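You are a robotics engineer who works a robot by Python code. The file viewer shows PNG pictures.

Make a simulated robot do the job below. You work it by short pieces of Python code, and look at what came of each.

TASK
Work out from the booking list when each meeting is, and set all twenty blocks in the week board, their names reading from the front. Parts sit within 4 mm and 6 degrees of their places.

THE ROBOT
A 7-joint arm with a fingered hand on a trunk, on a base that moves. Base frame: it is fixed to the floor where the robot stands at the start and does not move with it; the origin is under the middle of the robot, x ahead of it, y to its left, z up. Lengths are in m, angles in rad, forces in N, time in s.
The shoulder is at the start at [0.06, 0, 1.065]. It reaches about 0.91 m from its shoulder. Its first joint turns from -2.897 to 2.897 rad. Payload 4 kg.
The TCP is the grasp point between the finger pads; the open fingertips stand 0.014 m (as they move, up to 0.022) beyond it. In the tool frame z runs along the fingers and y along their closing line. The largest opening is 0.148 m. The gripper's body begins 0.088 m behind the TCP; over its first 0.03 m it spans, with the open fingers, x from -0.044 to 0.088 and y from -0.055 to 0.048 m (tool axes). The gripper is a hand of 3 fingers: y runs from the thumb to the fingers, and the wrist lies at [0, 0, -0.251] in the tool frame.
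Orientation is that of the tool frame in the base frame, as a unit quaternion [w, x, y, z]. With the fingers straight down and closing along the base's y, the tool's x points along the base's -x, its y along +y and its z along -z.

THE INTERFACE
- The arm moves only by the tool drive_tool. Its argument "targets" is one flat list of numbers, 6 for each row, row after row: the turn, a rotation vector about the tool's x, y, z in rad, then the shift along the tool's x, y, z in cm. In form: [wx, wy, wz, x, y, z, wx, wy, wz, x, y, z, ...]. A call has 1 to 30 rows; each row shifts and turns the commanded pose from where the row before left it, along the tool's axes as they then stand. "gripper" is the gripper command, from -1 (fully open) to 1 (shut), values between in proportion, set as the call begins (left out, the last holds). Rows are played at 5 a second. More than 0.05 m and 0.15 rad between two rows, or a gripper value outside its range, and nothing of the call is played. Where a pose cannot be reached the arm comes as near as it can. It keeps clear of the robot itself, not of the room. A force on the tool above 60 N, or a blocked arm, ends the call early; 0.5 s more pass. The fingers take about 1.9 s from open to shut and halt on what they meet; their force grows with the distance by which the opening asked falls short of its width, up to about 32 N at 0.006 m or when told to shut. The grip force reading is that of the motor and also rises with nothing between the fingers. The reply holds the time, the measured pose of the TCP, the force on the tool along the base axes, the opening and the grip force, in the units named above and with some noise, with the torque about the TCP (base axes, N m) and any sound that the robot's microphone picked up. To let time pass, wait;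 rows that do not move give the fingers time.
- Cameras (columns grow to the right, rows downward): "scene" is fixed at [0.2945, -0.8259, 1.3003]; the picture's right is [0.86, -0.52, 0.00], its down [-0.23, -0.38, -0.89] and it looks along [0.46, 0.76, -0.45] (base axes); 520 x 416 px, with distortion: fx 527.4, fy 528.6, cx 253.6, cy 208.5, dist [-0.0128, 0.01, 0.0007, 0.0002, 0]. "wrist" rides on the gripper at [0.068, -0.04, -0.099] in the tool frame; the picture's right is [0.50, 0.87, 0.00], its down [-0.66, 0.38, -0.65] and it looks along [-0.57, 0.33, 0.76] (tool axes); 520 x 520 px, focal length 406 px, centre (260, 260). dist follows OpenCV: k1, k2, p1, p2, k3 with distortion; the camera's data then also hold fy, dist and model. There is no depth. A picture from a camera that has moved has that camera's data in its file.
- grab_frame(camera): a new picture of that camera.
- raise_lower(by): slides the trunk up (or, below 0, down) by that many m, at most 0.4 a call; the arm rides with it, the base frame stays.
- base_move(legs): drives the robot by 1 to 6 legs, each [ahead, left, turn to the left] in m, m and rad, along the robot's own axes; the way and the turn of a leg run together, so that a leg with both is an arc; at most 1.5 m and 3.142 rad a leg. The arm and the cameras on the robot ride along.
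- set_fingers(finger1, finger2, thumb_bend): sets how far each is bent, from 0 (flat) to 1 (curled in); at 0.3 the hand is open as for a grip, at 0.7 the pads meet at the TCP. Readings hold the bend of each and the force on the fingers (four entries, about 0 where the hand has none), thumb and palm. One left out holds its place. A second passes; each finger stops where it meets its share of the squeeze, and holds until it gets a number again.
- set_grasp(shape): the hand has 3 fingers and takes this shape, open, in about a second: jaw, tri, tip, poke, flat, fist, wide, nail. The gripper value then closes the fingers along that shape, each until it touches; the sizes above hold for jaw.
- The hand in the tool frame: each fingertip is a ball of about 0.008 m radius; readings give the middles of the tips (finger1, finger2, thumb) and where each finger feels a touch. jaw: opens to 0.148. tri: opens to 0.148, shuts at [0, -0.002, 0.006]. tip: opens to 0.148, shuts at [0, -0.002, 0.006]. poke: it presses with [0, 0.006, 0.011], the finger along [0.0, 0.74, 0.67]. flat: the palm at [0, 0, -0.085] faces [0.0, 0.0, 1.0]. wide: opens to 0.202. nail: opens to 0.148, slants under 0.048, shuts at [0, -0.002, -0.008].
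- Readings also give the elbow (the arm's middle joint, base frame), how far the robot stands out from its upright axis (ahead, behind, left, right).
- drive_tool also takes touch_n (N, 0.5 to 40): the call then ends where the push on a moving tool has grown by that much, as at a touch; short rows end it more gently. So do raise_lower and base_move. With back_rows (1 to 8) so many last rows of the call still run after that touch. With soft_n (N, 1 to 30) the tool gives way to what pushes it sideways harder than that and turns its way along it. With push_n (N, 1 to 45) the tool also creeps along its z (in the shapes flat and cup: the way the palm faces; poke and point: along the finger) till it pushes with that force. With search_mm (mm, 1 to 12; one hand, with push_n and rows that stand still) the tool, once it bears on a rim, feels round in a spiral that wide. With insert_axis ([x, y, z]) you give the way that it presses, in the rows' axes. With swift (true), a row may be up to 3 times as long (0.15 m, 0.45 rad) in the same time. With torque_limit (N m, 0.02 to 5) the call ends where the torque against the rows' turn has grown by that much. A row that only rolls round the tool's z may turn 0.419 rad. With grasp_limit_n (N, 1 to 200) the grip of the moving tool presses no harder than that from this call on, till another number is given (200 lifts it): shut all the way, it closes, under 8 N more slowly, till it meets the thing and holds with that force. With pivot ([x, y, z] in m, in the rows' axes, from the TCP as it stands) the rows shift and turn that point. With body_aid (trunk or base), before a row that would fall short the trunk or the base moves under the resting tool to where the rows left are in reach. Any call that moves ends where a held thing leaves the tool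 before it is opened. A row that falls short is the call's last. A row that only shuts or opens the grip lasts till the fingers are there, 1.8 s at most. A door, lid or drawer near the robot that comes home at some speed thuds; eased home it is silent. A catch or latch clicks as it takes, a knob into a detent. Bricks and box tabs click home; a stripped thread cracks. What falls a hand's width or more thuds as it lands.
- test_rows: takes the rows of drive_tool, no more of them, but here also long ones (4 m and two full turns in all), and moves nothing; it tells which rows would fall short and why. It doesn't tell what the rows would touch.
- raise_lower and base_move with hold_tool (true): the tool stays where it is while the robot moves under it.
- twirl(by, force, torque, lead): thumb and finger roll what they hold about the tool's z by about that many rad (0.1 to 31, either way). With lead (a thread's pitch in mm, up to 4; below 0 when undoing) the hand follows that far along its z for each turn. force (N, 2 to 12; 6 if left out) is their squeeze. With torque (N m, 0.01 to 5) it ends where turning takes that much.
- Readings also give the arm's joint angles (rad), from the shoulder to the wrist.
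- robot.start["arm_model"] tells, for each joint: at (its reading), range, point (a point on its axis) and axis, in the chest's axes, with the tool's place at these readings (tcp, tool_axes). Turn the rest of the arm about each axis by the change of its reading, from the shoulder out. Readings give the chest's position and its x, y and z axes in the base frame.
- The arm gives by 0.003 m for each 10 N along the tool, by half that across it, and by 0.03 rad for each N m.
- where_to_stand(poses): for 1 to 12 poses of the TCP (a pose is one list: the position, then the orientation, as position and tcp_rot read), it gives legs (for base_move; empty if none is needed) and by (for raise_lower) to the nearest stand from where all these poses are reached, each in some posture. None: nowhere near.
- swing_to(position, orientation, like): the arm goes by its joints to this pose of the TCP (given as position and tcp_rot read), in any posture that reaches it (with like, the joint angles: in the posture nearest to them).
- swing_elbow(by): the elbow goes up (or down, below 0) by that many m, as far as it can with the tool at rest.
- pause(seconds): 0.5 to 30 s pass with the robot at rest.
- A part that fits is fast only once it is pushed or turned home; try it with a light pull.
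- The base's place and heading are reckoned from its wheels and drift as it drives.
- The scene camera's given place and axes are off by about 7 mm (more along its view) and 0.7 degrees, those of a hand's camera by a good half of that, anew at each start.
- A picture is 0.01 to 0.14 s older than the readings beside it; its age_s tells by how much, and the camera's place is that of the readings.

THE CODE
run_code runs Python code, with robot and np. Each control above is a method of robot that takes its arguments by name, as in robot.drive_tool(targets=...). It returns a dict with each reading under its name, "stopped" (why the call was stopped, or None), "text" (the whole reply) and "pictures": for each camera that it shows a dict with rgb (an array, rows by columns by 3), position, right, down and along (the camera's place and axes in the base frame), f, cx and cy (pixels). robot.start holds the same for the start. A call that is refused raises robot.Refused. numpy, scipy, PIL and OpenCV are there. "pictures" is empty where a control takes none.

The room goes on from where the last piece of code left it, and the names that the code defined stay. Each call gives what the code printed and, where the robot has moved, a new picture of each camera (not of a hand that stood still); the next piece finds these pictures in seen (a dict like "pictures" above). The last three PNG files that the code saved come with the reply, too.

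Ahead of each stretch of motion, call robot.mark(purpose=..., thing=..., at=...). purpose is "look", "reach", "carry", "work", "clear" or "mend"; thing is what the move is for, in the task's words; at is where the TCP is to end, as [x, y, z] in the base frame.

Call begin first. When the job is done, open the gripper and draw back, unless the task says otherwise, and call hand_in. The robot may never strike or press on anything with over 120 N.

Request:
begin()

```text
The code runs in /workdir/runs/start0.
time: 0.0
position: [0.4024, -0.138, 1.0527]
tcp_rot: [0.0, -0.001, 1.0, 0.0]
ft_force: [0.0, 0.5, 0.2]
ft_torque: [-0.01, 0.0, -0.03]
grip_width: 0.1482
finger_force: 0.1
shape: jaw
bend: [0.3, 0.3, 0.3]
finger forces: [0.1, 0.0, 0.0, 0.0, 0.1, 0.0]
fingertips: [[0.0714, 0.041, 0.0063], [-0.0708, 0.0411, 0.0056], [0.0004, -0.082, 0.0055]]
joint angles: [0.326, 0.061, -0.059, 1.918, 0.003, 1.162, -1.957]
elbow: [0.1146, -0.0213, 1.3971]
trunk travel left (down, up): [-0.5, 0.09]
robot x, y, heading: [0.0021, 0.0003, -0.0]
stands out: [0.484, 0.285, 0.323, 0.261]
chest position: [0.0006, -0.0005, 1.0647]
chest axes: [[1.0, 0.0, 0.0], [0.0, 1.0, 0.0], [0.0, 0.0, 1.0]]
at 0 s; pictures: scene, wrist
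```

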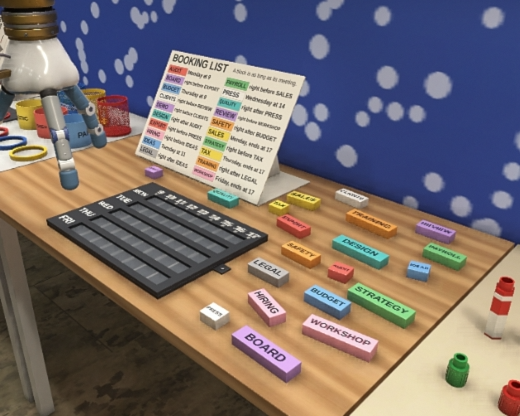

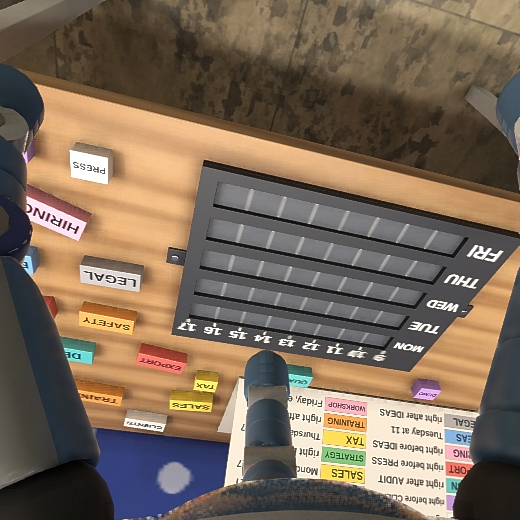

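```python
from PIL import Image
import cv2, json
print(robot.start.keys())
for k,v in robot.start.items():
    if k not in('pictures','text'): print(k,v)
for n,p in robot.start['pictures'].items():
    print(n,{k:v for k,v in p.items() if k!='rgb'})
s=robot.start['pictures']['scene']['rgb']; w=robot.start['pictures']['wrist']['rgb']
Image.fromarray(s).resize((1560,1248),Image.LANCZOS).save('s.png')
Image.fromarray(s[40:215,130:315]).resize((1295,1225),Image.LANCZOS).save('list.png')
Image.fromarray(w[::-1,::-1]).resize((1560,1560),Image.LANCZOS).save('w.png')
```

```text
dict_keys(['stopped', 'text', 'time', 'position', 'tcp_rot', 'ft_force', 'ft_torque', 'grip_width', 'finger_force', 'shape', 'bend', 'finger forces', 'fingertips', 'joint angles', 'elbow', 'trunk travel left (down, up)', 'robot x, y, heading', 'stands out', 'chest position', 'chest axes', 'pictures', 'arm_model'])
stopped None
time 0.0
position [0.4024, -0.138, 1.0527]
tcp_rot [0.0, -0.001, 1.0, 0.0]
ft_force [0.0, 0.5, 0.2]
ft_torque [-0.01, 0.0, -0.03]
grip_width 0.1482
finger_force 0.1
shape jaw
bend [0.3, 0.3, 0.3]
finger forces [0.1, 0.0, 0.0, 0.0, 0.1, 0.0]
fingertips [[0.0714, 0.041, 0.0063], [-0.0708, 0.0411, 0.0056], [0.0004, -0.082, 0.0055]]
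joint angles [0.326, 0.061, -0.059, 1.918, 0.003, 1.162, -1.957]
elbow [0.1146, -0.0213, 1.3971]
trunk travel left (down, up) [-0.5, 0.09]
robot x, y, heading [0.0021, 0.0003, -0.0]
stands out [0.484, 0.285, 0.323, 0.261]
chest position [0.0006, -0.0005, 1.0647]
chest axes [[1.0, 0.0, 0.0], [0.0, 1.0, 0.0], [0.0, 0.0, 1.0]]
arm_model {'at': [0.32603, 0.06161, -0.05864, 1.91864, 0.00401, 1.16152, -1.95739], 'range': [[-2.86234, 2.86234], [-1.46608, 2.05949], [-2.56563, 2.56563], [0.03491, 2.56563], [-2.86234, 2.86234], [-2.00713, 2.00713], [-3.00197, 3.00197]], 'point': [[0.06, 0.0, -0.1617], [0.06, 0.0, 0.0002], [0.0659, -0.002, 0.101], [0.1134, -0.0204, 0.3339], [0.2148, -0.0615, 0.3262], [0.4017, -0.1375, 0.2387], [0.4017, -0.1375, 0.1687]], 'axis': [[0.0, 0.0, -1.0], [0.3203, 0.9473, 0.0], [0.0583, -0.0198, 0.9981], [0.3752, 0.9269, -0.0036], [0.8498, -0.3456, -0.3979], [0.3767, 0.9263, 0.0001], [0.0, 0.0001, -1.0]], 'slides': [False, False, False, False, False, False, False], 'tcp': [0.4017, -0.1374, -0.012], 'tool_axes': [[-1.0, -0.0003, 0.0], [-0.0003, 1.0, 0.0001], [0.0, 0.0001, -1.0]]}
scene {'position': array([ 0.2945, -0.8259,  1.3003]), 'right': array([ 0.8554, -0.518 ,  0.    ]), 'down': array([-0.2323, -0.3835, -0.8939]), 'along': array([ 0.463 ,  0.7646, -0.4483]), 'f': 527.4, 'cx': 253.6, 'cy': 208.5, 'fy': 528.6, 'dist': array([-0.0128,  0.01  ,  0.0007,  0.0002,  0.    ]), 'model': 'radial', 'age_s': 0.095}
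wrist {'position': array([ 0.3332, -0.1769,  1.1527]), 'right': array([-4.997e-01,  8.662e-01, -5.000e-04]), 'down': array([0.6545, 0.3779, 0.6548]), 'along': array([ 0.5674,  0.3269, -0.7558]), 'f': 406.2, 'cx': 260.0, 'cy': 260.0, 'age_s': 0.034}
at 0 s; pictures: s.png, list.png, w.png
```

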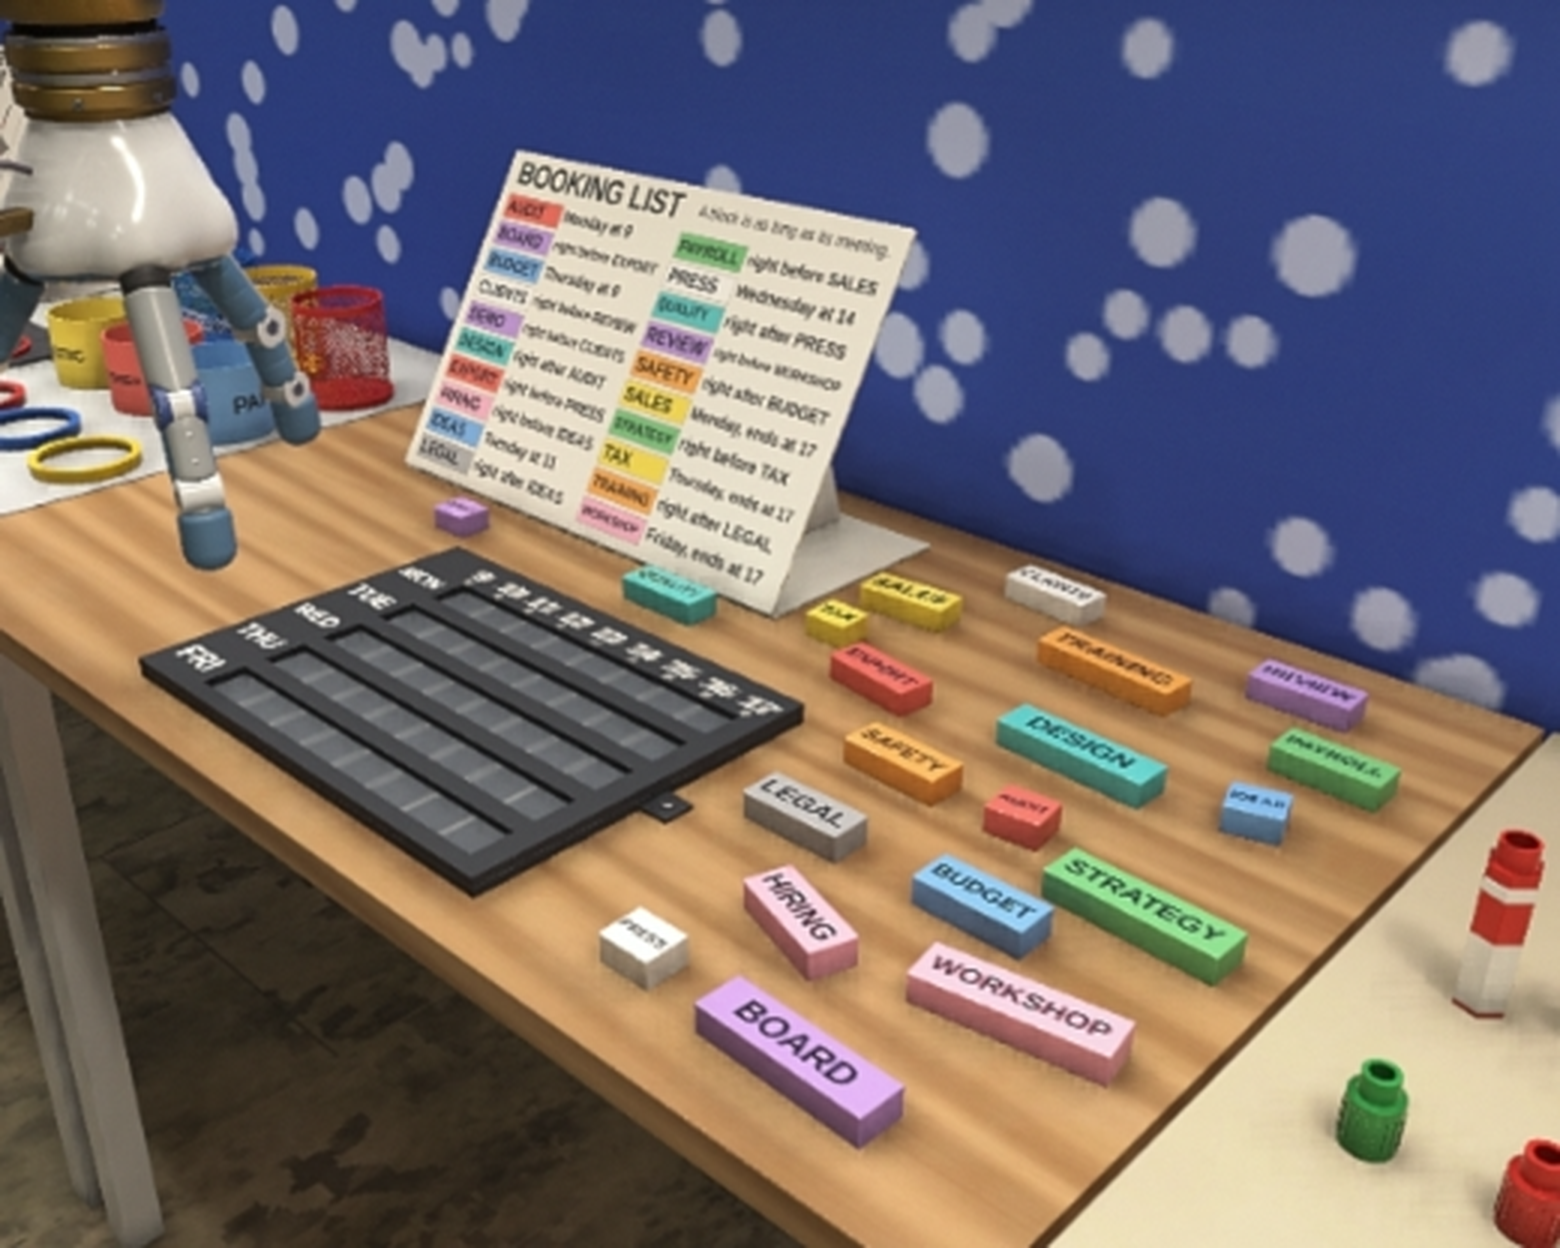

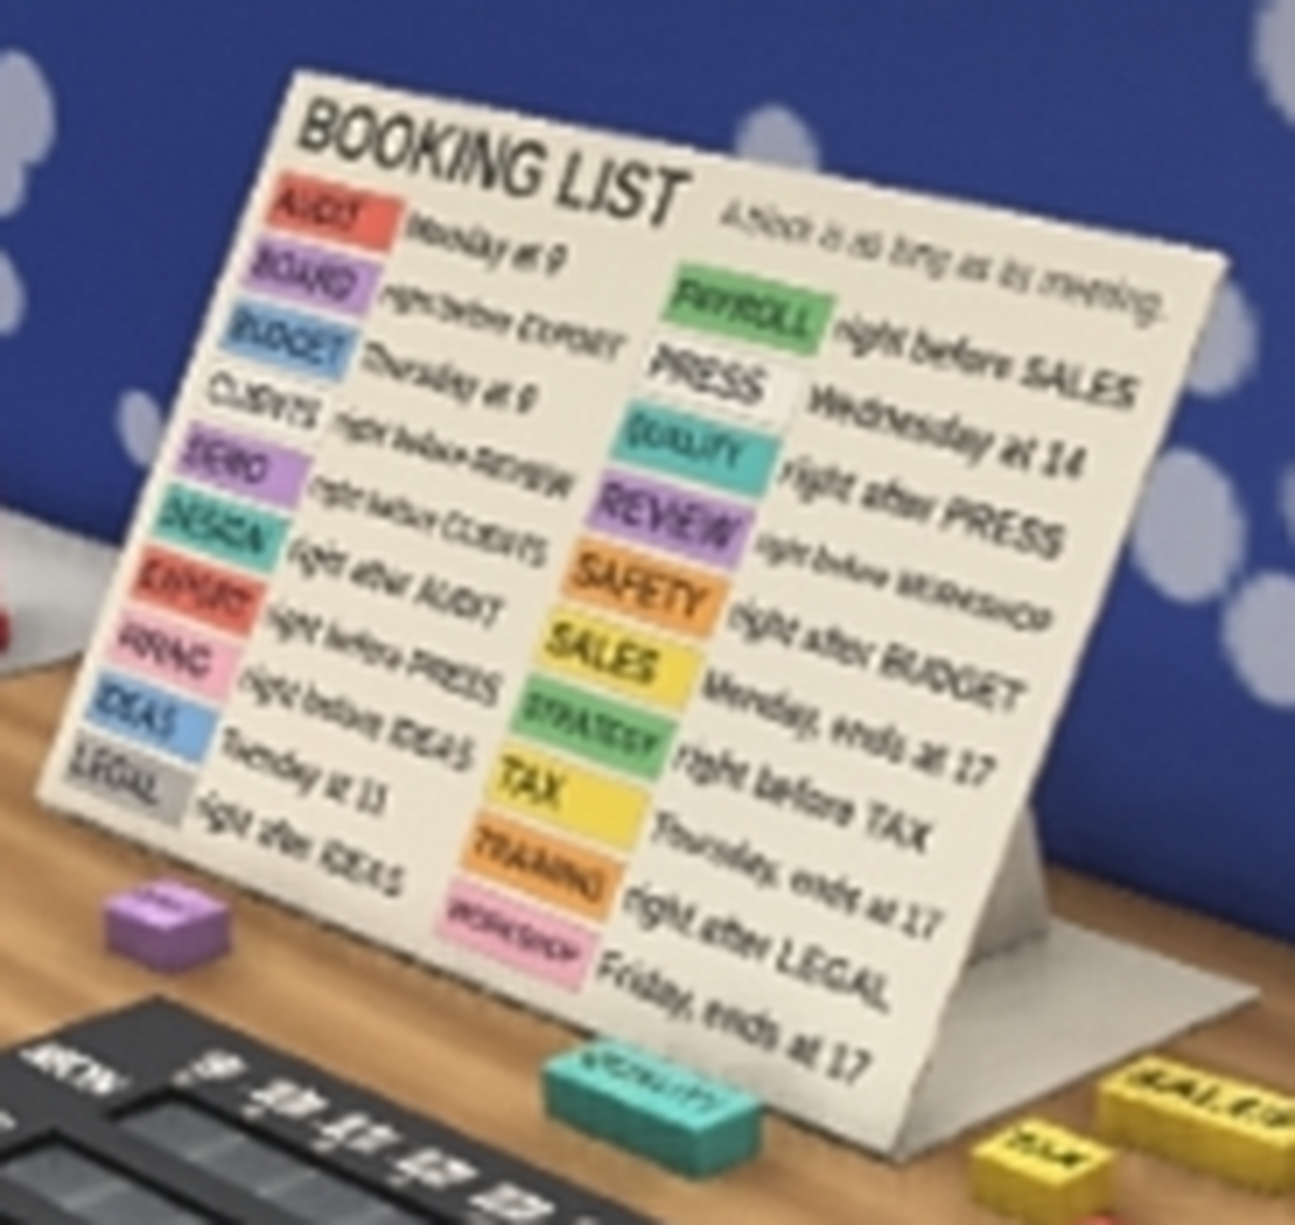

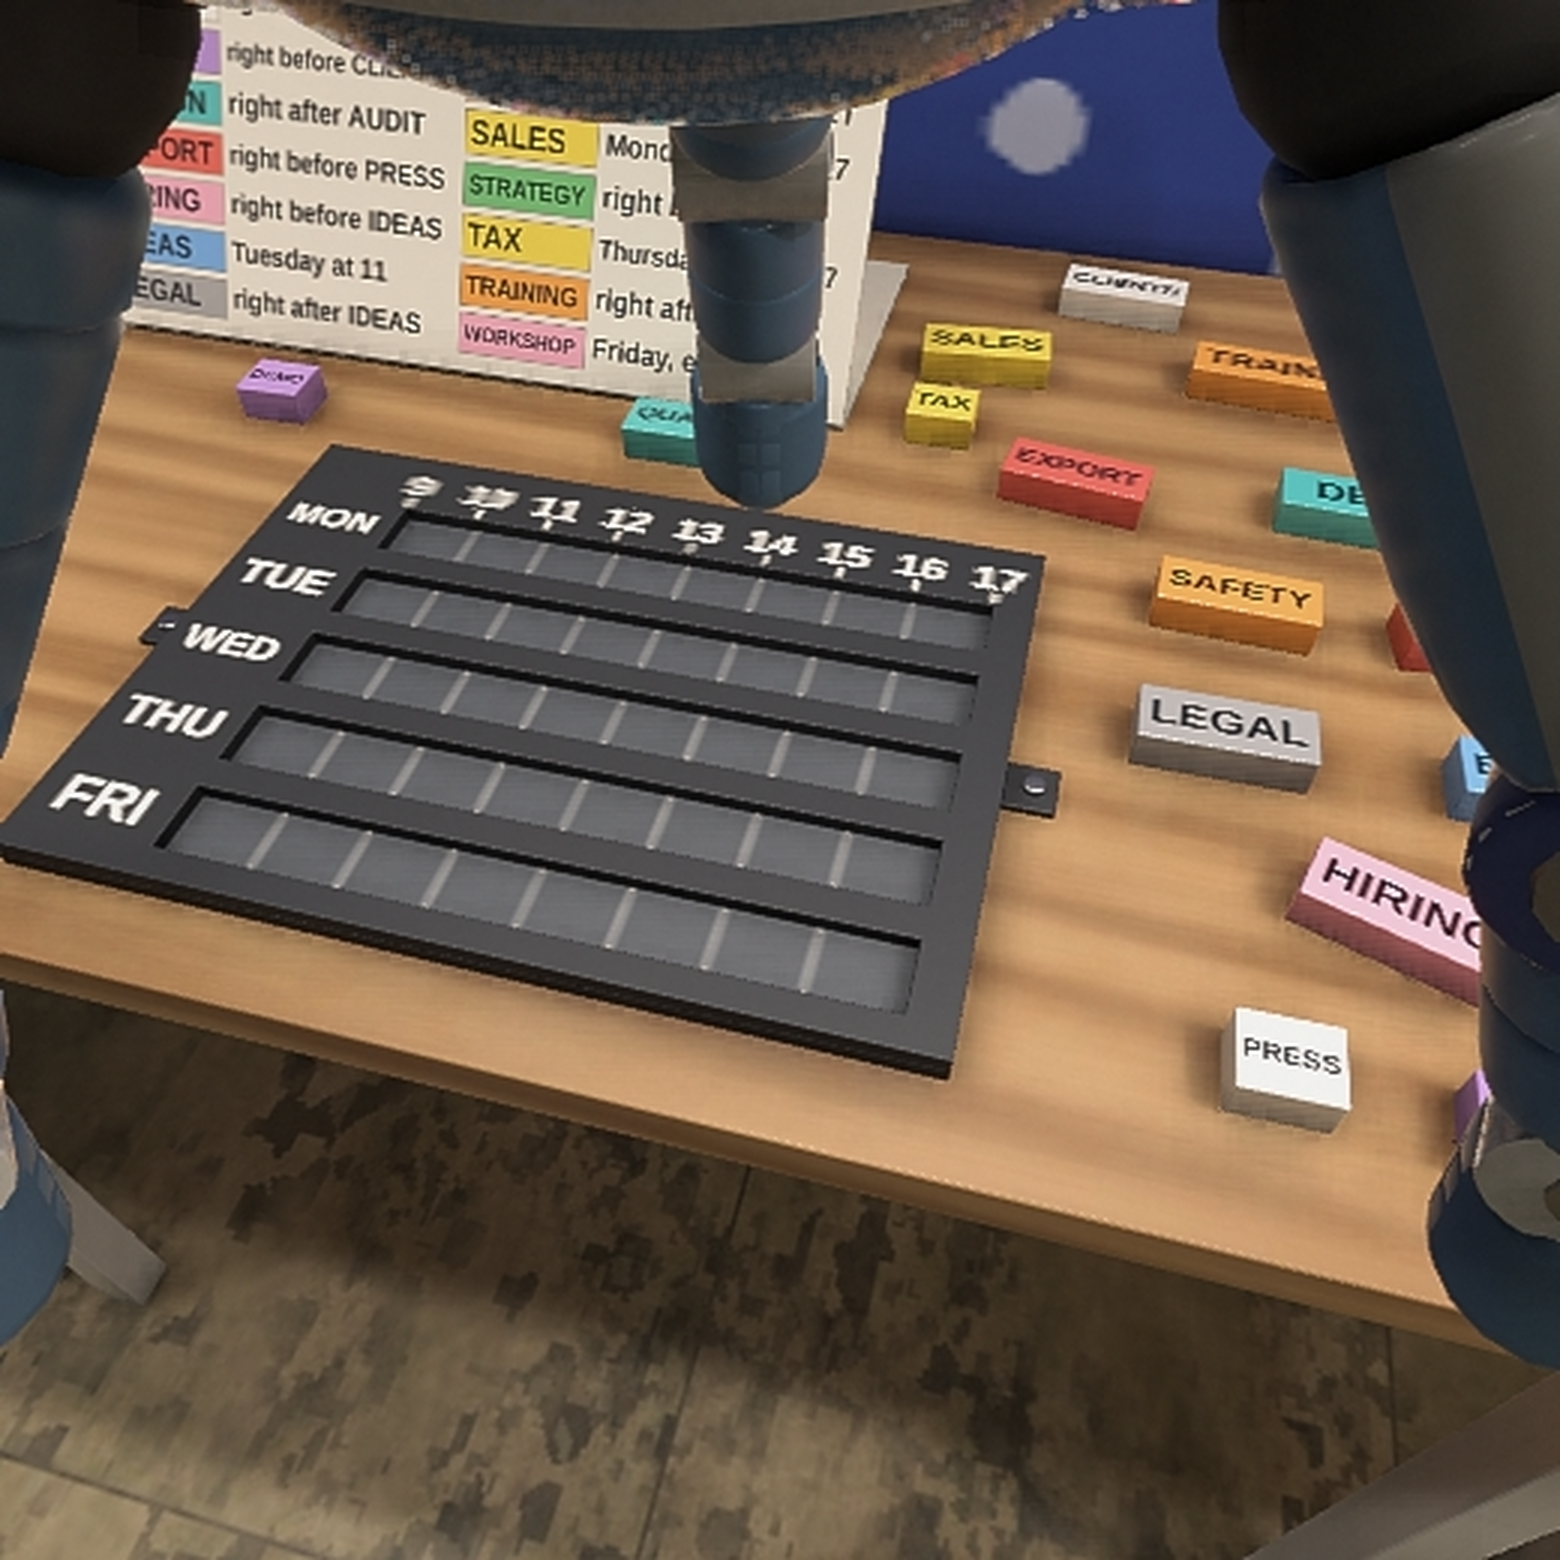

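```python
from scipy.spatial.transform import Rotation as Rot
from scipy.optimize import least_squares
def avg(cam,n=8):
    L=[robot.grab_frame(camera=cam) for _ in range(n)]
    P=[l['pictures'][cam] for l in L]
    p=dict(P[-1]); p['rgb']=np.mean([q['rgb'].astype(float) for q in P],0).round().astype(np.uint8)
    for k in('position','right','down','along'): p[k]=np.mean([q[k] for q in P],0)
    p['r']=L[-1]
    return p,P,L
S0,PS,LS=avg('scene'); W0,PW,LW=avg('wrist')
print(LW[0]['text'])
print(np.array([q['position'] for q in PW]),np.array([q['along'] for q in PW]))
print([l.get('position') for l in LW])
def crop(img,x0,y0,x1,y1,k,name,grid=10):
    a=cv2.resize(img[y0:y1,x0:x1],None,fx=k,fy=k,interpolation=cv2.INTER_CUBIC)
    if grid:
      for x in range((x0//grid+1)*grid,x1,grid):
        X=int((x-x0+.5)*k); cv2.line(a,(X,0),(X,8),(255,255,0),1)
        if x%(2*grid)==0: cv2.putText(a,str(x),(X-12,22),0,.45,(255,255,0),1)
      for y in range((y0//grid+1)*grid,y1,grid):
        Y=int((y-y0+.5)*k); cv2.line(a,(0,Y),(8,Y),(255,255,0),1)
        if y%(2*grid)==0: cv2.putText(a,str(y),(10,Y+4),0,.45,(255,255,0),1)
    Image.fromarray(a).save(name)
crop(S0['rgb'],30,150,290,310,6,'a.png')
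crop(S0['rgb'],190,175,480,390,5,'b.png')
crop(S0['rgb'],130,40,315,215,7,'c.png',0)
```

```text
taken
[[ 0.3332 -0.1769  1.1527]
 [ 0.3332 -0.1769  1.1527]
 [ 0.3332 -0.1769  1.1527]
 [ 0.3332 -0.1769  1.1527]
 [ 0.3332 -0.1769  1.1527]
 [ 0.3332 -0.1769  1.1527]
 [ 0.3332 -0.1769  1.1527]
 [ 0.3332 -0.1769  1.1527]] [[ 0.5674  0.3269 -0.7558]
 [ 0.5674  0.3269 -0.7558]
 [ 0.5674  0.3269 -0.7558]
 [ 0.5674  0.3269 -0.7558]
 [ 0.5674  0.3269 -0.7558]
 [ 0.5674  0.3269 -0.7558]
 [ 0.5674  0.3269 -0.7558]
 [ 0.5674  0.3269 -0.7558]]
[None, None, None, None, None, None, None, None]
at 0 s; pictures: a.png, b.png, c.png
```

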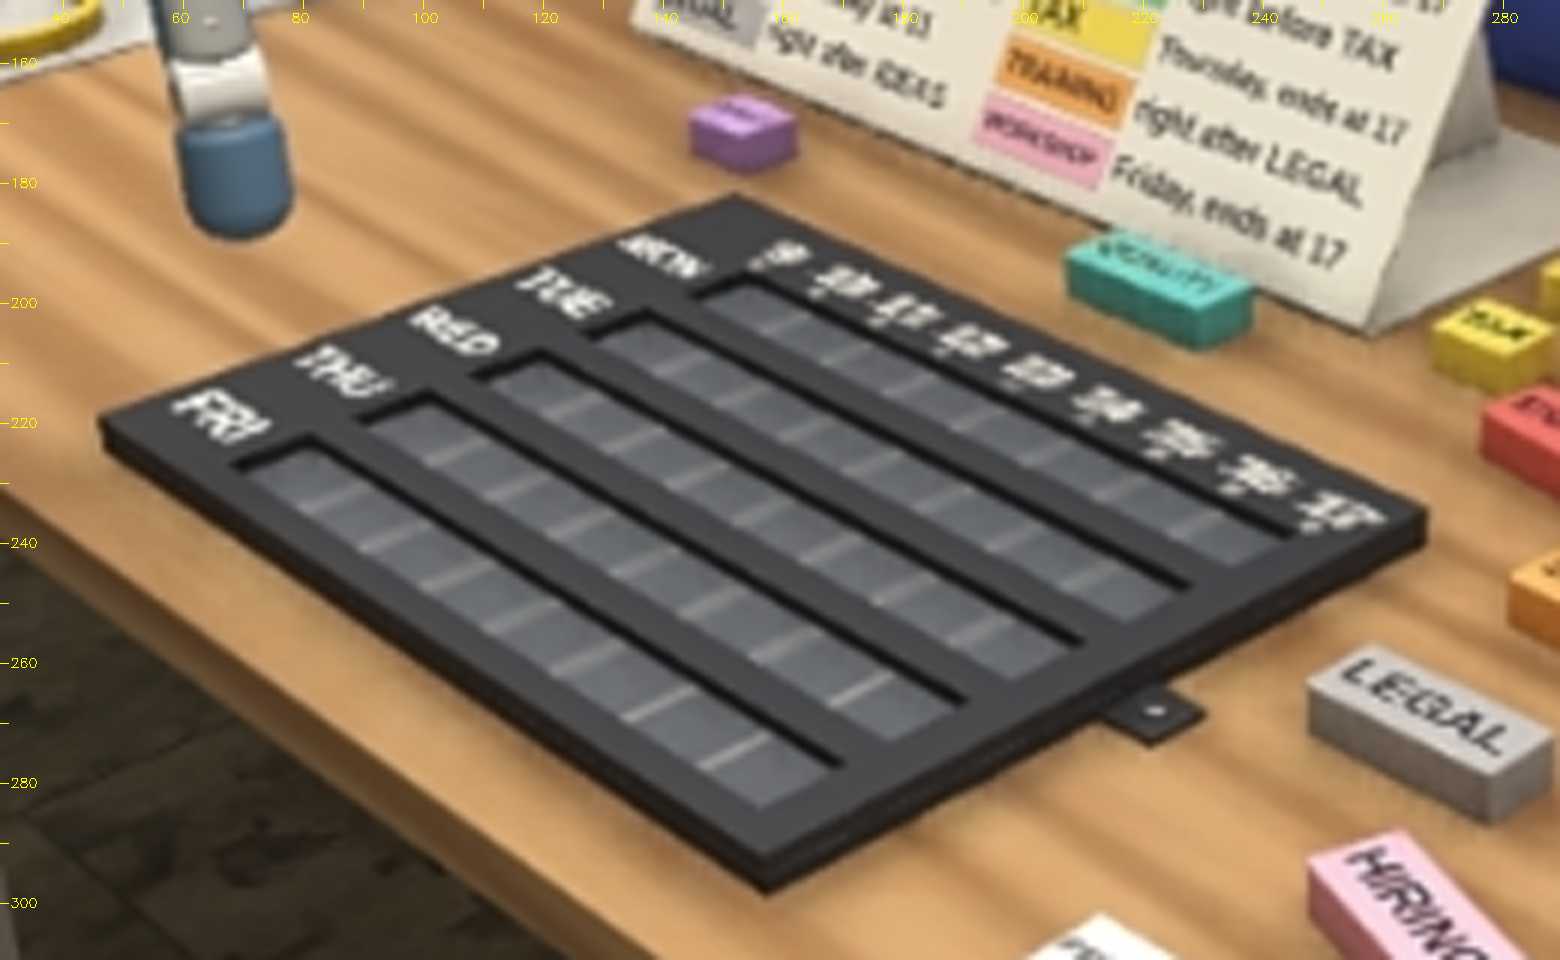

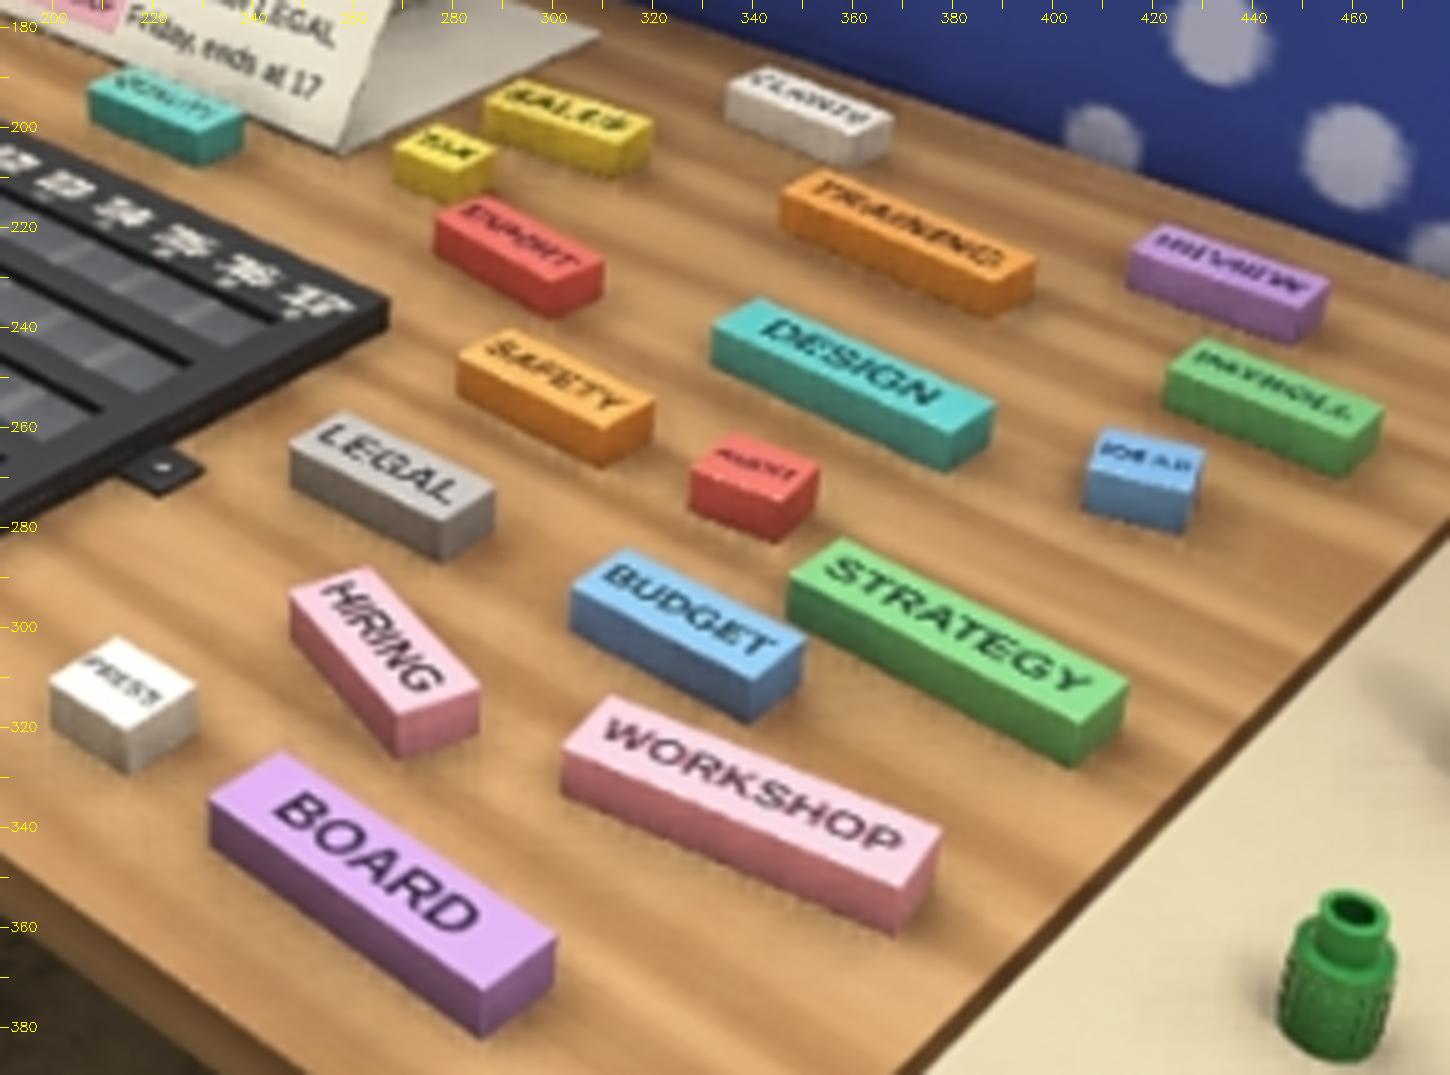

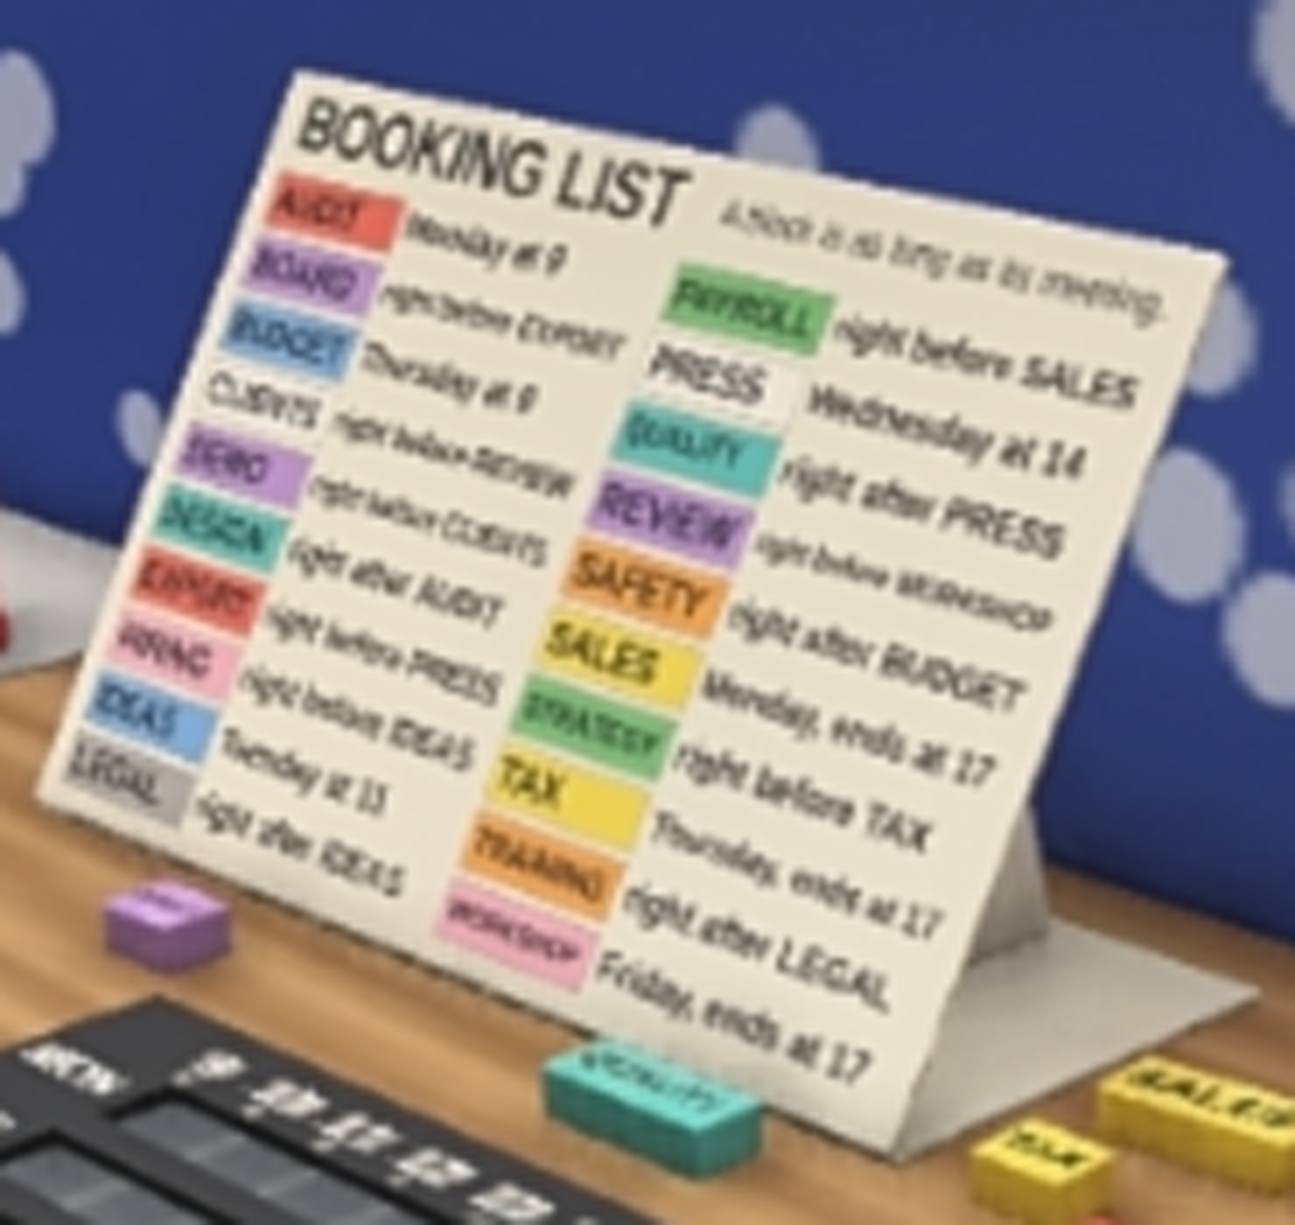

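```python
def camR(p):
    R=np.array([p['right'],p['down'],p['along']]).T
    u,_,vt=np.linalg.svd(R); return u@vt
def ray(p,uv):
    uv=np.asarray(uv,float).reshape(-1,2)
    K=np.array([[p['f'],0,p['cx']],[0,p.get('fy',p['f']),p['cy']],[0,0,1]])
    n=cv2.undistortPoints(uv.reshape(-1,1,2),K,np.array(p.get('dist',np.zeros(5)),float)).reshape(-1,2)
    d=np.c_[n,np.ones(len(n))]@camR(p).T
    return d/np.linalg.norm(d,axis=1,keepdims=True)
def proj(p,X):
    X=np.asarray(X,float).reshape(-1,3)
    c=(X-p['position'])@camR(p)
    x=c[:,0]/c[:,2]; y=c[:,1]/c[:,2]
    if 'dist' in p:
        k1,k2,p1,p2,k3=p['dist']; r2=x*x+y*y; s=1+k1*r2+k2*r2*r2+k3*r2**3
        x,y=x*s+2*p1*x*y+p2*(r2+2*x*x), y*s+p1*(r2+2*y*y)+2*p2*x*y
    return np.c_[p['f']*x+p['cx'],p.get('fy',p['f'])*y+p['cy']]
def onz(p,uv,z):
    d=ray(p,uv); t=(z-p['position'][2])/d[:,2]; return p['position']+d*t[:,None]
def tri(ps,uvs):
    A=np.zeros((3,3));b=np.zeros(3);M=[]
    for p,uv in zip(ps,uvs):
        d=ray(p,uv)[0]; m=np.eye(3)-np.outer(d,d); A+=m;b+=m@p['position'];M.append(m)
    X=np.linalg.solve(A,b); return X,[np.linalg.norm(m@(X-p['position'])) for m,p in zip(M,ps)]
fa=lambda X,Y:(30+X/6-.5,150+Y/6-.5)
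fb=lambda X,Y:(190+X/5-.5,175+Y/5-.5)
fw=lambda X,Y:(519-(X/3-.5),519-(Y/3-.5))
C={'BL':(fa(735,193),fw(333,445)),'BR':(fa(1427,510),fw(1046,556)),'FR':(fa(768,858),fw(951,1063)),'FRb':(fa(768,897),fw(948,1081)),'screw':(fa(1156,711),fw(1034,783)),
'p1':(fb(117,636),fw(1238,1008)),'p2':(fb(197,683),fw(1348,1024)),'p3':(fb(130,727),fw(1350,1110)),'p4':(fb(48,683),fw(1233,1091)),'p3b':(fb(130,775),fw(1336,1131)),
'l1':(fb(342,410),fw(1142,684)),'l2':(fb(496,487),fw(1319,710)),'l3':(fb(445,520),fw(1321,764)),'l4':(fb(289,441),fw(1135,735)),'l3b':(fb(445,563),fw(1310,792)),
'monL':(fa(748,272),fw(407,511)),'monR':(fa(1300,533),fw(995,606)),'friL':(fa(310,433),fw(200,786)),'friR':(fa(848,762),fw(921,940)),'friLf':(fa(228,464),fw(155,846)),'friRf':(fa(762,808),fw(908,1015)),
'card':(fa(1368,335),fw(842,428))}
for k,(a,b) in C.items():
    X,e=tri([S0,W0],[a,b]); print(k,X.round(4),np.round(e,4))
```

```text
BL [0.6861 0.2907 0.7915] [0.0002 0.0002]
BR [ 0.7916 -0.0585  0.7853] [0.001 0.001]
FR [ 0.5298 -0.1299  0.7853] [0.0003 0.0003]
FRb [ 0.529  -0.1304  0.7732] [0.0002 0.0002]
screw [ 0.6647 -0.1056  0.7756] [0.0012 0.0012]
p1 [ 0.5939 -0.2061  0.7907] [0.0001 0.0001]
p2 [ 0.6051 -0.2397  0.7907] [0.0008 0.0008]
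p3 [ 0.5764 -0.2478  0.7896] [0.0005 0.0005]
p4 [ 0.5653 -0.2137  0.788 ] [0.0006 0.0006]
p3b [ 0.5762 -0.2487  0.773 ] [0.0006 0.0006]
l1 [ 0.7273 -0.1267  0.7903] [0.0003 0.0003]
l2 [ 0.7488 -0.1953  0.7893] [0.0013 0.0013]
l3 [ 0.7214 -0.2033  0.7886] [0.0001 0.0001]
l4 [ 0.7002 -0.1336  0.7888] [0.0005 0.0005]
l3b [ 0.7212 -0.2044  0.7718] [0.0003 0.0003]
monL [0.6646 0.223  0.7892] [0.0002 0.0002]
monR [ 0.7465 -0.0519  0.7861] [0.0005 0.0005]
friL [0.4861 0.17   0.7939] [0.0009 0.0009]
friR [ 0.5666 -0.1009  0.7877] [0.0001 0.0001]
friLf [0.4568 0.1619 0.794 ] [0.001 0.001]
friRf [ 0.5366 -0.1103  0.7882] [0.0003 0.0003]
card [0.8563 0.0845 0.7723] [0.0005 0.0005]
at 0 s; pictures: none, as the robot has not moved
```

```python
np.set_printoptions(suppress=True,precision=4,linewidth=160)
# top corners: back-left, back-right, front-right, front-left (crop b or a)
TC={'QUALITY':[(130,65),(243,118),(200,134),(87,84)],'TAX':[(438,123),(497,150),(455,172),(393,145)],'SALES':[(520,80),(654,122),(617,145),(484,100)],
'CLIENTS':[(765,65),(892,112),(853,136),(726,87)],'TRAINING':[(818,168),(1036,258),(996,283),(779,190)],'REVIEW':[(1160,222),(1330,280),(1298,308),(1127,247)],
'PAYROLL':[(1203,339),(1385,408),(1346,442),(1164,369)],'IDEAS':[(1103,427),(1205,443),(1190,494),(1085,476)],'DESIGN':[(762,297),(996,402),(950,434),(710,324)],
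'EXPORT':[(485,193),(604,262),(552,282),(433,212)],'SAFETY':[(505,328),(655,400),(606,430),(456,355)],'AUDIT':[(735,433),(820,461),(780,501),(690,472)],
'LEGAL':[(342,410),(496,487),(445,520),(289,441)],'BUDGET':[(625,547),(806,640),(752,680),(570,582)],'STRATEGY':[(843,537),(1130,680),(1078,724),(788,574)],
'HIRING':[(368,566),(480,692),(402,714),(289,587)],'WORKSHOP':[(612,695),(942,828),(900,888),(561,748)],'BOARD':[(283,749),(558,936),(483,990),(208,794)],
'PRESS':[(117,636),(197,683),(130,727),(48,683)]}
TC={k:[fb(*q) for q in v] for k,v in TC.items()}
TC['DEMO']=[fa(*q) for q in [(741,93),(798,115),(747,137),(690,113)]]
th=np.radians(16.6); A=np.array([np.cos(th),np.sin(th),0]); B=np.array([-np.sin(th),np.cos(th),0])
B0={}
for k,v in TC.items():
    P=onz(S0,v,0.7895); c=P.mean(0); u=(P[1]-P[0]+P[2]-P[3])/2; w_=(P[0]-P[3]+P[1]-P[2])/2
    yaw=np.arctan2(u[1],u[0])+np.pi/2
    B0[k]=(c,yaw)
    print(f"{k:9s}",c[:2],'yaw %.1f'%np.degrees(yaw),'L %.4f W %.4f'%(np.linalg.norm(u),np.linalg.norm(w_)),' a,b: %.3f %.3f'%(c@A,c@B))
fs=lambda X,Y:(X/3-.5,Y/3-.5)
for nm,q in dict(front1=(0,630),front2=(700,1130),side1=(1035,1245),cornerBR=(1548,733),back=(850,492),left1=(0,515),left2=(410,405),cardL=(405,465),cardR=(775,616),cardB=(930,546)).items():
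    P=onz(S0,fs(*q),0.772)[0]; print(nm,P,'a,b %.3f %.3f'%(P@A,P@B))
print(robot.start['text'])
```

```text
QUALITY   [0.7979 0.1434] yaw 13.4 L 0.0776 W 0.0265  a,b: 0.806 -0.091
TAX       [0.8806 0.0358] yaw 12.2 L 0.0370 W 0.0297  a,b: 0.854 -0.217
SALES     [0.9483 0.0379] yaw 19.8 L 0.0727 W 0.0292  a,b: 0.920 -0.235
CLIENTS   [ 1.0496 -0.0087] yaw 12.7 L 0.0714 W 0.0330  a,b: 1.003 -0.308
TRAINING  [ 1.004  -0.1223] yaw 11.3 L 0.1101 W 0.0293  a,b: 0.927 -0.404
REVIEW    [ 1.0919 -0.2163] yaw 15.9 L 0.0733 W 0.0299  a,b: 0.985 -0.519
PAYROLL   [ 1.031  -0.2922] yaw 14.4 L 0.0720 W 0.0315  a,b: 0.905 -0.575
IDEAS     [ 0.9541 -0.302 ] yaw 40.7 L 0.0355 W 0.0357  a,b: 0.828 -0.562
DESIGN    [ 0.9096 -0.1965] yaw 12.5 L 0.1089 W 0.0311  a,b: 0.816 -0.448
EXPORT    [ 0.8598 -0.0486] yaw 5.4 L 0.0754 W 0.0282  a,b: 0.810 -0.292
SAFETY    [ 0.8074 -0.1473] yaw 13.3 L 0.0740 W 0.0286  a,b: 0.732 -0.372
AUDIT     [ 0.833  -0.2337] yaw 25.8 L 0.0336 W 0.0316  a,b: 0.732 -0.462
LEGAL     [ 0.7238 -0.1653] yaw 15.6 L 0.0735 W 0.0280  a,b: 0.646 -0.365
BUDGET    [ 0.7587 -0.2883] yaw 14.2 L 0.0737 W 0.0286  a,b: 0.645 -0.493
STRATEGY  [ 0.8275 -0.3393] yaw 13.1 L 0.1089 W 0.0307  a,b: 0.696 -0.562
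HIRING    [ 0.667  -0.2493] yaw -3.8 L 0.0748 W 0.0277  a,b: 0.568 -0.429
WORKSHOP  [ 0.7202 -0.3665] yaw 24.5 L 0.1086 W 0.0307  a,b: 0.585 -0.557
BOARD     [ 0.6091 -0.3372] yaw 12.7 L 0.1101 W 0.0298  a,b: 0.487 -0.497
PRESS     [ 0.5854 -0.2265] yaw 18.4 L 0.0352 W 0.0301  a,b: 0.496 -0.384
DEMO      [0.7213 0.3709] yaw 16.9 L 0.0384 W 0.0293  a,b: 0.797 0.149
front1 [0.3525 0.3651 0.772 ] a,b 0.442 0.249
front2 [ 0.5511 -0.3472  0.772 ] a,b 0.429 -0.490
side1 [ 0.6392 -0.4775  0.772 ] a,b 0.476 -0.640
cornerBR [ 1.2025 -0.3256  0.772 ] a,b 1.059 -0.656
back [1.0471 0.2649 0.772 ] a,b 1.079 -0.045
left1 [0.3854 0.6046 0.772 ] a,b 0.542 0.469
left2 [0.7932 0.7015 0.772 ] a,b 0.961 0.446
cardL [0.7288 0.5374 0.772 ] a,b 0.852 0.307
cardR [0.8579 0.0859 0.772 ] a,b 0.847 -0.163
cardB [1.0365 0.131  0.772 ] a,b 1.031 -0.171
time: 0.0
position: [0.4024, -0.138, 1.0527]
tcp_rot: [0.0, -0.001, 1.0, 0.0]
ft_force: [0.0, 0.5, 0.2]
ft_torque: [-0.01, 0.0, -0.03]
grip_width: 0.1482
finger_force: 0.1
shape: jaw
bend: [0.3, 0.3, 0.3]
finger forces: [0.1, 0.0, 0.0, 0.0, 0.1, 0.0]
fingertips: [[0.0714, 0.041, 0.0063], [-0.0708, 0.0411, 0.0056], [0.0004, -0.082, 0.0055]]
joint angles: [0.326, 0.061, -0.059, 1.918, 0.003, 1.162, -1.957]
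elbow: [0.1146, -0.0213, 1.3971]
trunk travel left (down, up): [-0.5, 0.09]
robot x, y, heading: [0.0021, 0.0003, -0.0]
stands out: [0.484, 0.285, 0.323, 0.261]
chest position: [0.0006, -0.0005, 1.0647]
chest axes: [[1.0, 0.0, 0.0], [0.0, 1.0, 0.0], [0.0, 0.0, 1.0]]
at 0 s; pictures: none, as the robot has not moved
```

```python
def Rtool(yaw,tilt=0.):
    # tool y along heading yaw, z down ; tilt>0 : fingers point away from robot
    y=np.array([np.cos(yaw),np.sin(yaw),0]); z=np.array([0,0,-1.]); x=np.cross(y,z)
    R=np.array([x,y,z]).T
    return R@Rot.from_rotvec([-tilt,0,0]).as_matrix()
def q_of(R):
    q=Rot.from_matrix(R).as_quat(); return [q[3],q[0],q[1],q[2]]
def R_of(q): return Rot.from_quat([q[1],q[2],q[3],q[0]]).as_matrix()
def ab(a,b,z): return a*A+b*B+np.array([0,0,z])
def pose(p,yaw,tilt=0): return [float(v) for v in list(p)+q_of(Rtool(yaw,tilt))]
def bp(k,z=0.797): c,y=B0[k]; return pose([c[0],c[1],z],y)
def wts(ps,tag=''):
    try:
        r=robot.where_to_stand(poses=ps)
        print(tag,r['text'].replace('\n',' | '))
        return r
    except robot.Refused as e: print(tag,'refused',e)
print(Rtool(th,0.2))
for k in ['CLIENTS','REVIEW','DEMO','PAYROLL','BOARD']: wts([bp(k)],k)
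brd=[pose(ab(0.505,0.007,0.8),th),pose(ab(0.505,-0.21,0.8),th),pose(ab(0.69,0.007,0.8),th)]
wts([bp(k) for k in ['CLIENTS','REVIEW']]+brd,'far+board')
wts([bp(k) for k in ['CLIENTS','REVIEW','DEMO','PAYROLL','BOARD','PRESS']]+brd,'all')
wts([bp(k) for k in ['TRAINING','SALES','IDEAS','PAYROLL','BOARD','PRESS']]+brd,'mid')
for a in [1.0,1.05,1.1,1.2]: wts([pose(ab(a,-0.25,0.797),th)],a)
```

```text
[[-0.2857  0.9392  0.1904]
 [ 0.9583  0.28    0.0568]
 [ 0.      0.1987 -0.9801]]
CLIENTS legs: [[0.45, 0.0, 0.0]] | by: 0.0
REVIEW legs: [[0.525, -0.075, 0.0]] | by: 0.0
DEMO legs: [[0.225, 0.075, 0.0]] | by: 0.0
PAYROLL legs: [[0.525, -0.075, 0.0]] | by: 0.0
BOARD legs: [[0.15, 0.0, 0.0]] | by: 0.0
far+board legs: None | by: None
all legs: None | by: None
mid legs: None | by: None
1.0 legs: [[0.45, 0.0, 0.0]] | by: 0.0
1.05 legs: [[0.525, -0.075, 0.0]] | by: 0.0
1.1 legs: [[0.525, 0.075, 0.0], [0.0, 0.0, 0.262]] | by: 0.0
1.2 legs: None | by: None
at 0 s; pictures: scene, wrist
```

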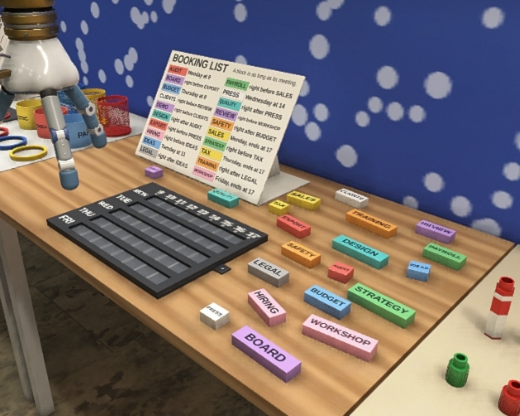

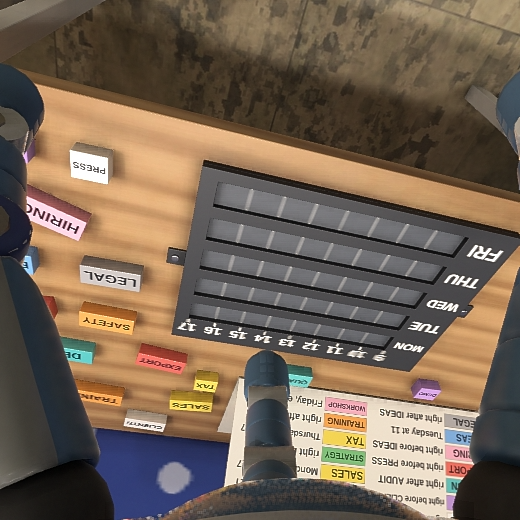

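```python
st=robot.start
def rel(p0,R0,p1,R1):
    return list(Rot.from_matrix(R0.T@R1).as_rotvec())+list(100*R0.T@(np.array(p1)-p0))
p0=np.array(st['position']);R0=R_of(st['tcp_rot'])
for x in [0.15,0.2,0.25,0.3,0.35,0.6,0.65,0.68,0.70,0.72,0.74]:
    r=robot.test_rows(targets=[float(v) for v in rel(p0,R0,[x,0,0.8],Rtool(0))])
    print(x,r['text'].replace('\n',' | '))
AM=st['arm_model']
def fk(q):
    T=np.eye(4); pts=[]
    for i in range(7):
        a=np.array(AM['axis'][i]);a/=np.linalg.norm(a);pt=np.array(AM['point'][i])
        pts.append(T[:3,:3]@pt+T[:3,3])
        R=Rot.from_rotvec(a*(q[i]-AM['at'][i])).as_matrix()
        M=np.eye(4);M[:3,:3]=R;M[:3,3]=pt-R@pt;T=T@M
    return T[:3,:3]@np.array(AM['tcp'])+T[:3,3],T[:3,:3]@np.array(AM['tool_axes']).T,np.array(pts)
print(fk(np.zeros(7)))
```

```text
0.15 would fall short: row 1 (row 1: joint 4 at its end (1 is at the shoulder); short by 0.199 m and 0.803 rad; the last pose is in reach with the trunk moved by -0.35 m; with body_aid the robot looks for a place from which the rows are in reach) | fingertips at the last pose, as now bent (base frame): [[0.191, 0.072, 0.794], [0.191, -0.07, 0.794], [0.068, 0.001, 0.794]]
0.2 would fall short: row 1 (row 1: joint 4 at its end (1 is at the shoulder); short by 0.159 m and 0.716 rad; the last pose is in reach with the trunk moved by -0.4 m; with body_aid the robot looks for a place from which the rows are in reach) | fingertips at the last pose, as now bent (base frame): [[0.241, 0.072, 0.794], [0.241, -0.07, 0.794], [0.118, 0.001, 0.794]]
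0.25 would fall short: row 1 (row 1: joint 4 at its end (1 is at the shoulder); short by 0.114 m and 0.559 rad; the last pose is in reach with the trunk moved by -0.2 m; with body_aid the robot looks for a place from which the rows are in reach) | fingertips at the last pose, as now bent (base frame): [[0.291, 0.072, 0.794], [0.291, -0.07, 0.794], [0.168, 0.001, 0.794]]
0.3 would fall short: row 1 (row 1: joint 4 at its end (1 is at the shoulder); short by 0.047 m and 0.227 rad; the last pose is in reach with the trunk moved by -0.15 m; with body_aid the robot looks for a place from which the rows are in reach) | fingertips at the last pose, as now bent (base frame): [[0.341, 0.072, 0.794], [0.341, -0.07, 0.794], [0.218, 0.001, 0.794]]
0.35 every row is in reach | fingertips at the last pose, as now bent (base frame): [[0.391, 0.072, 0.794], [0.391, -0.07, 0.794], [0.268, 0.001, 0.794]]
0.6 every row is in reach | fingertips at the last pose, as now bent (base frame): [[0.641, 0.071, 0.794], [0.641, -0.071, 0.794], [0.518, 0.0, 0.794]]
0.65 every row is in reach | fingertips at the last pose, as now bent (base frame): [[0.691, 0.071, 0.794], [0.691, -0.071, 0.794], [0.568, 0.0, 0.794]]
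0.68 every row is in reach | fingertips at the last pose, as now bent (base frame): [[0.721, 0.071, 0.794], [0.721, -0.071, 0.794], [0.598, 0.0, 0.794]]
0.7 every row is in reach | fingertips at the last pose, as now bent (base frame): [[0.741, 0.071, 0.794], [0.741, -0.071, 0.794], [0.618, 0.0, 0.794]]
0.72 every row is in reach | fingertips at the last pose, as now bent (base frame): [[0.761, 0.071, 0.794], [0.761, -0.071, 0.794], [0.638, 0.0, 0.794]]
0.74 would fall short: row 1 (row 1: the arm is stretched; short by 0.02 m and 0.07 rad; no clear posture reaches the last pose from here; it does with the base 0.1 m ahead and 0.0 to the left; it does with the tool turned by [0.0, -0.262, 0.0] rad about the base axes; with body_aid the robot looks for a place from which the rows are in reach) | fingertips at the last pose, as now bent (base frame): [[0.781, 0.071, 0.794], [0.781, -0.071, 0.794], [0.658, 0.0, 0.794]]
(array([ 0.0599, -0.0001,  0.9108]), array([[-0., -1., -0.],
       [ 1., -0., -0.],
       [ 0., -0.,  1.]]), array([[ 0.06  ,  0.    , -0.1617],
       [ 0.06  ,  0.    ,  0.0002],
       [ 0.06  , -0.    ,  0.1012],
       [ 0.0965, -0.0001,  0.3368],
       [ 0.06  , -0.0001,  0.4402],
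       [ 0.06  , -0.0001,  0.6601],
       [ 0.06  , -0.0001,  0.7301]]))
at 0 s; pictures: scene, wrist
```

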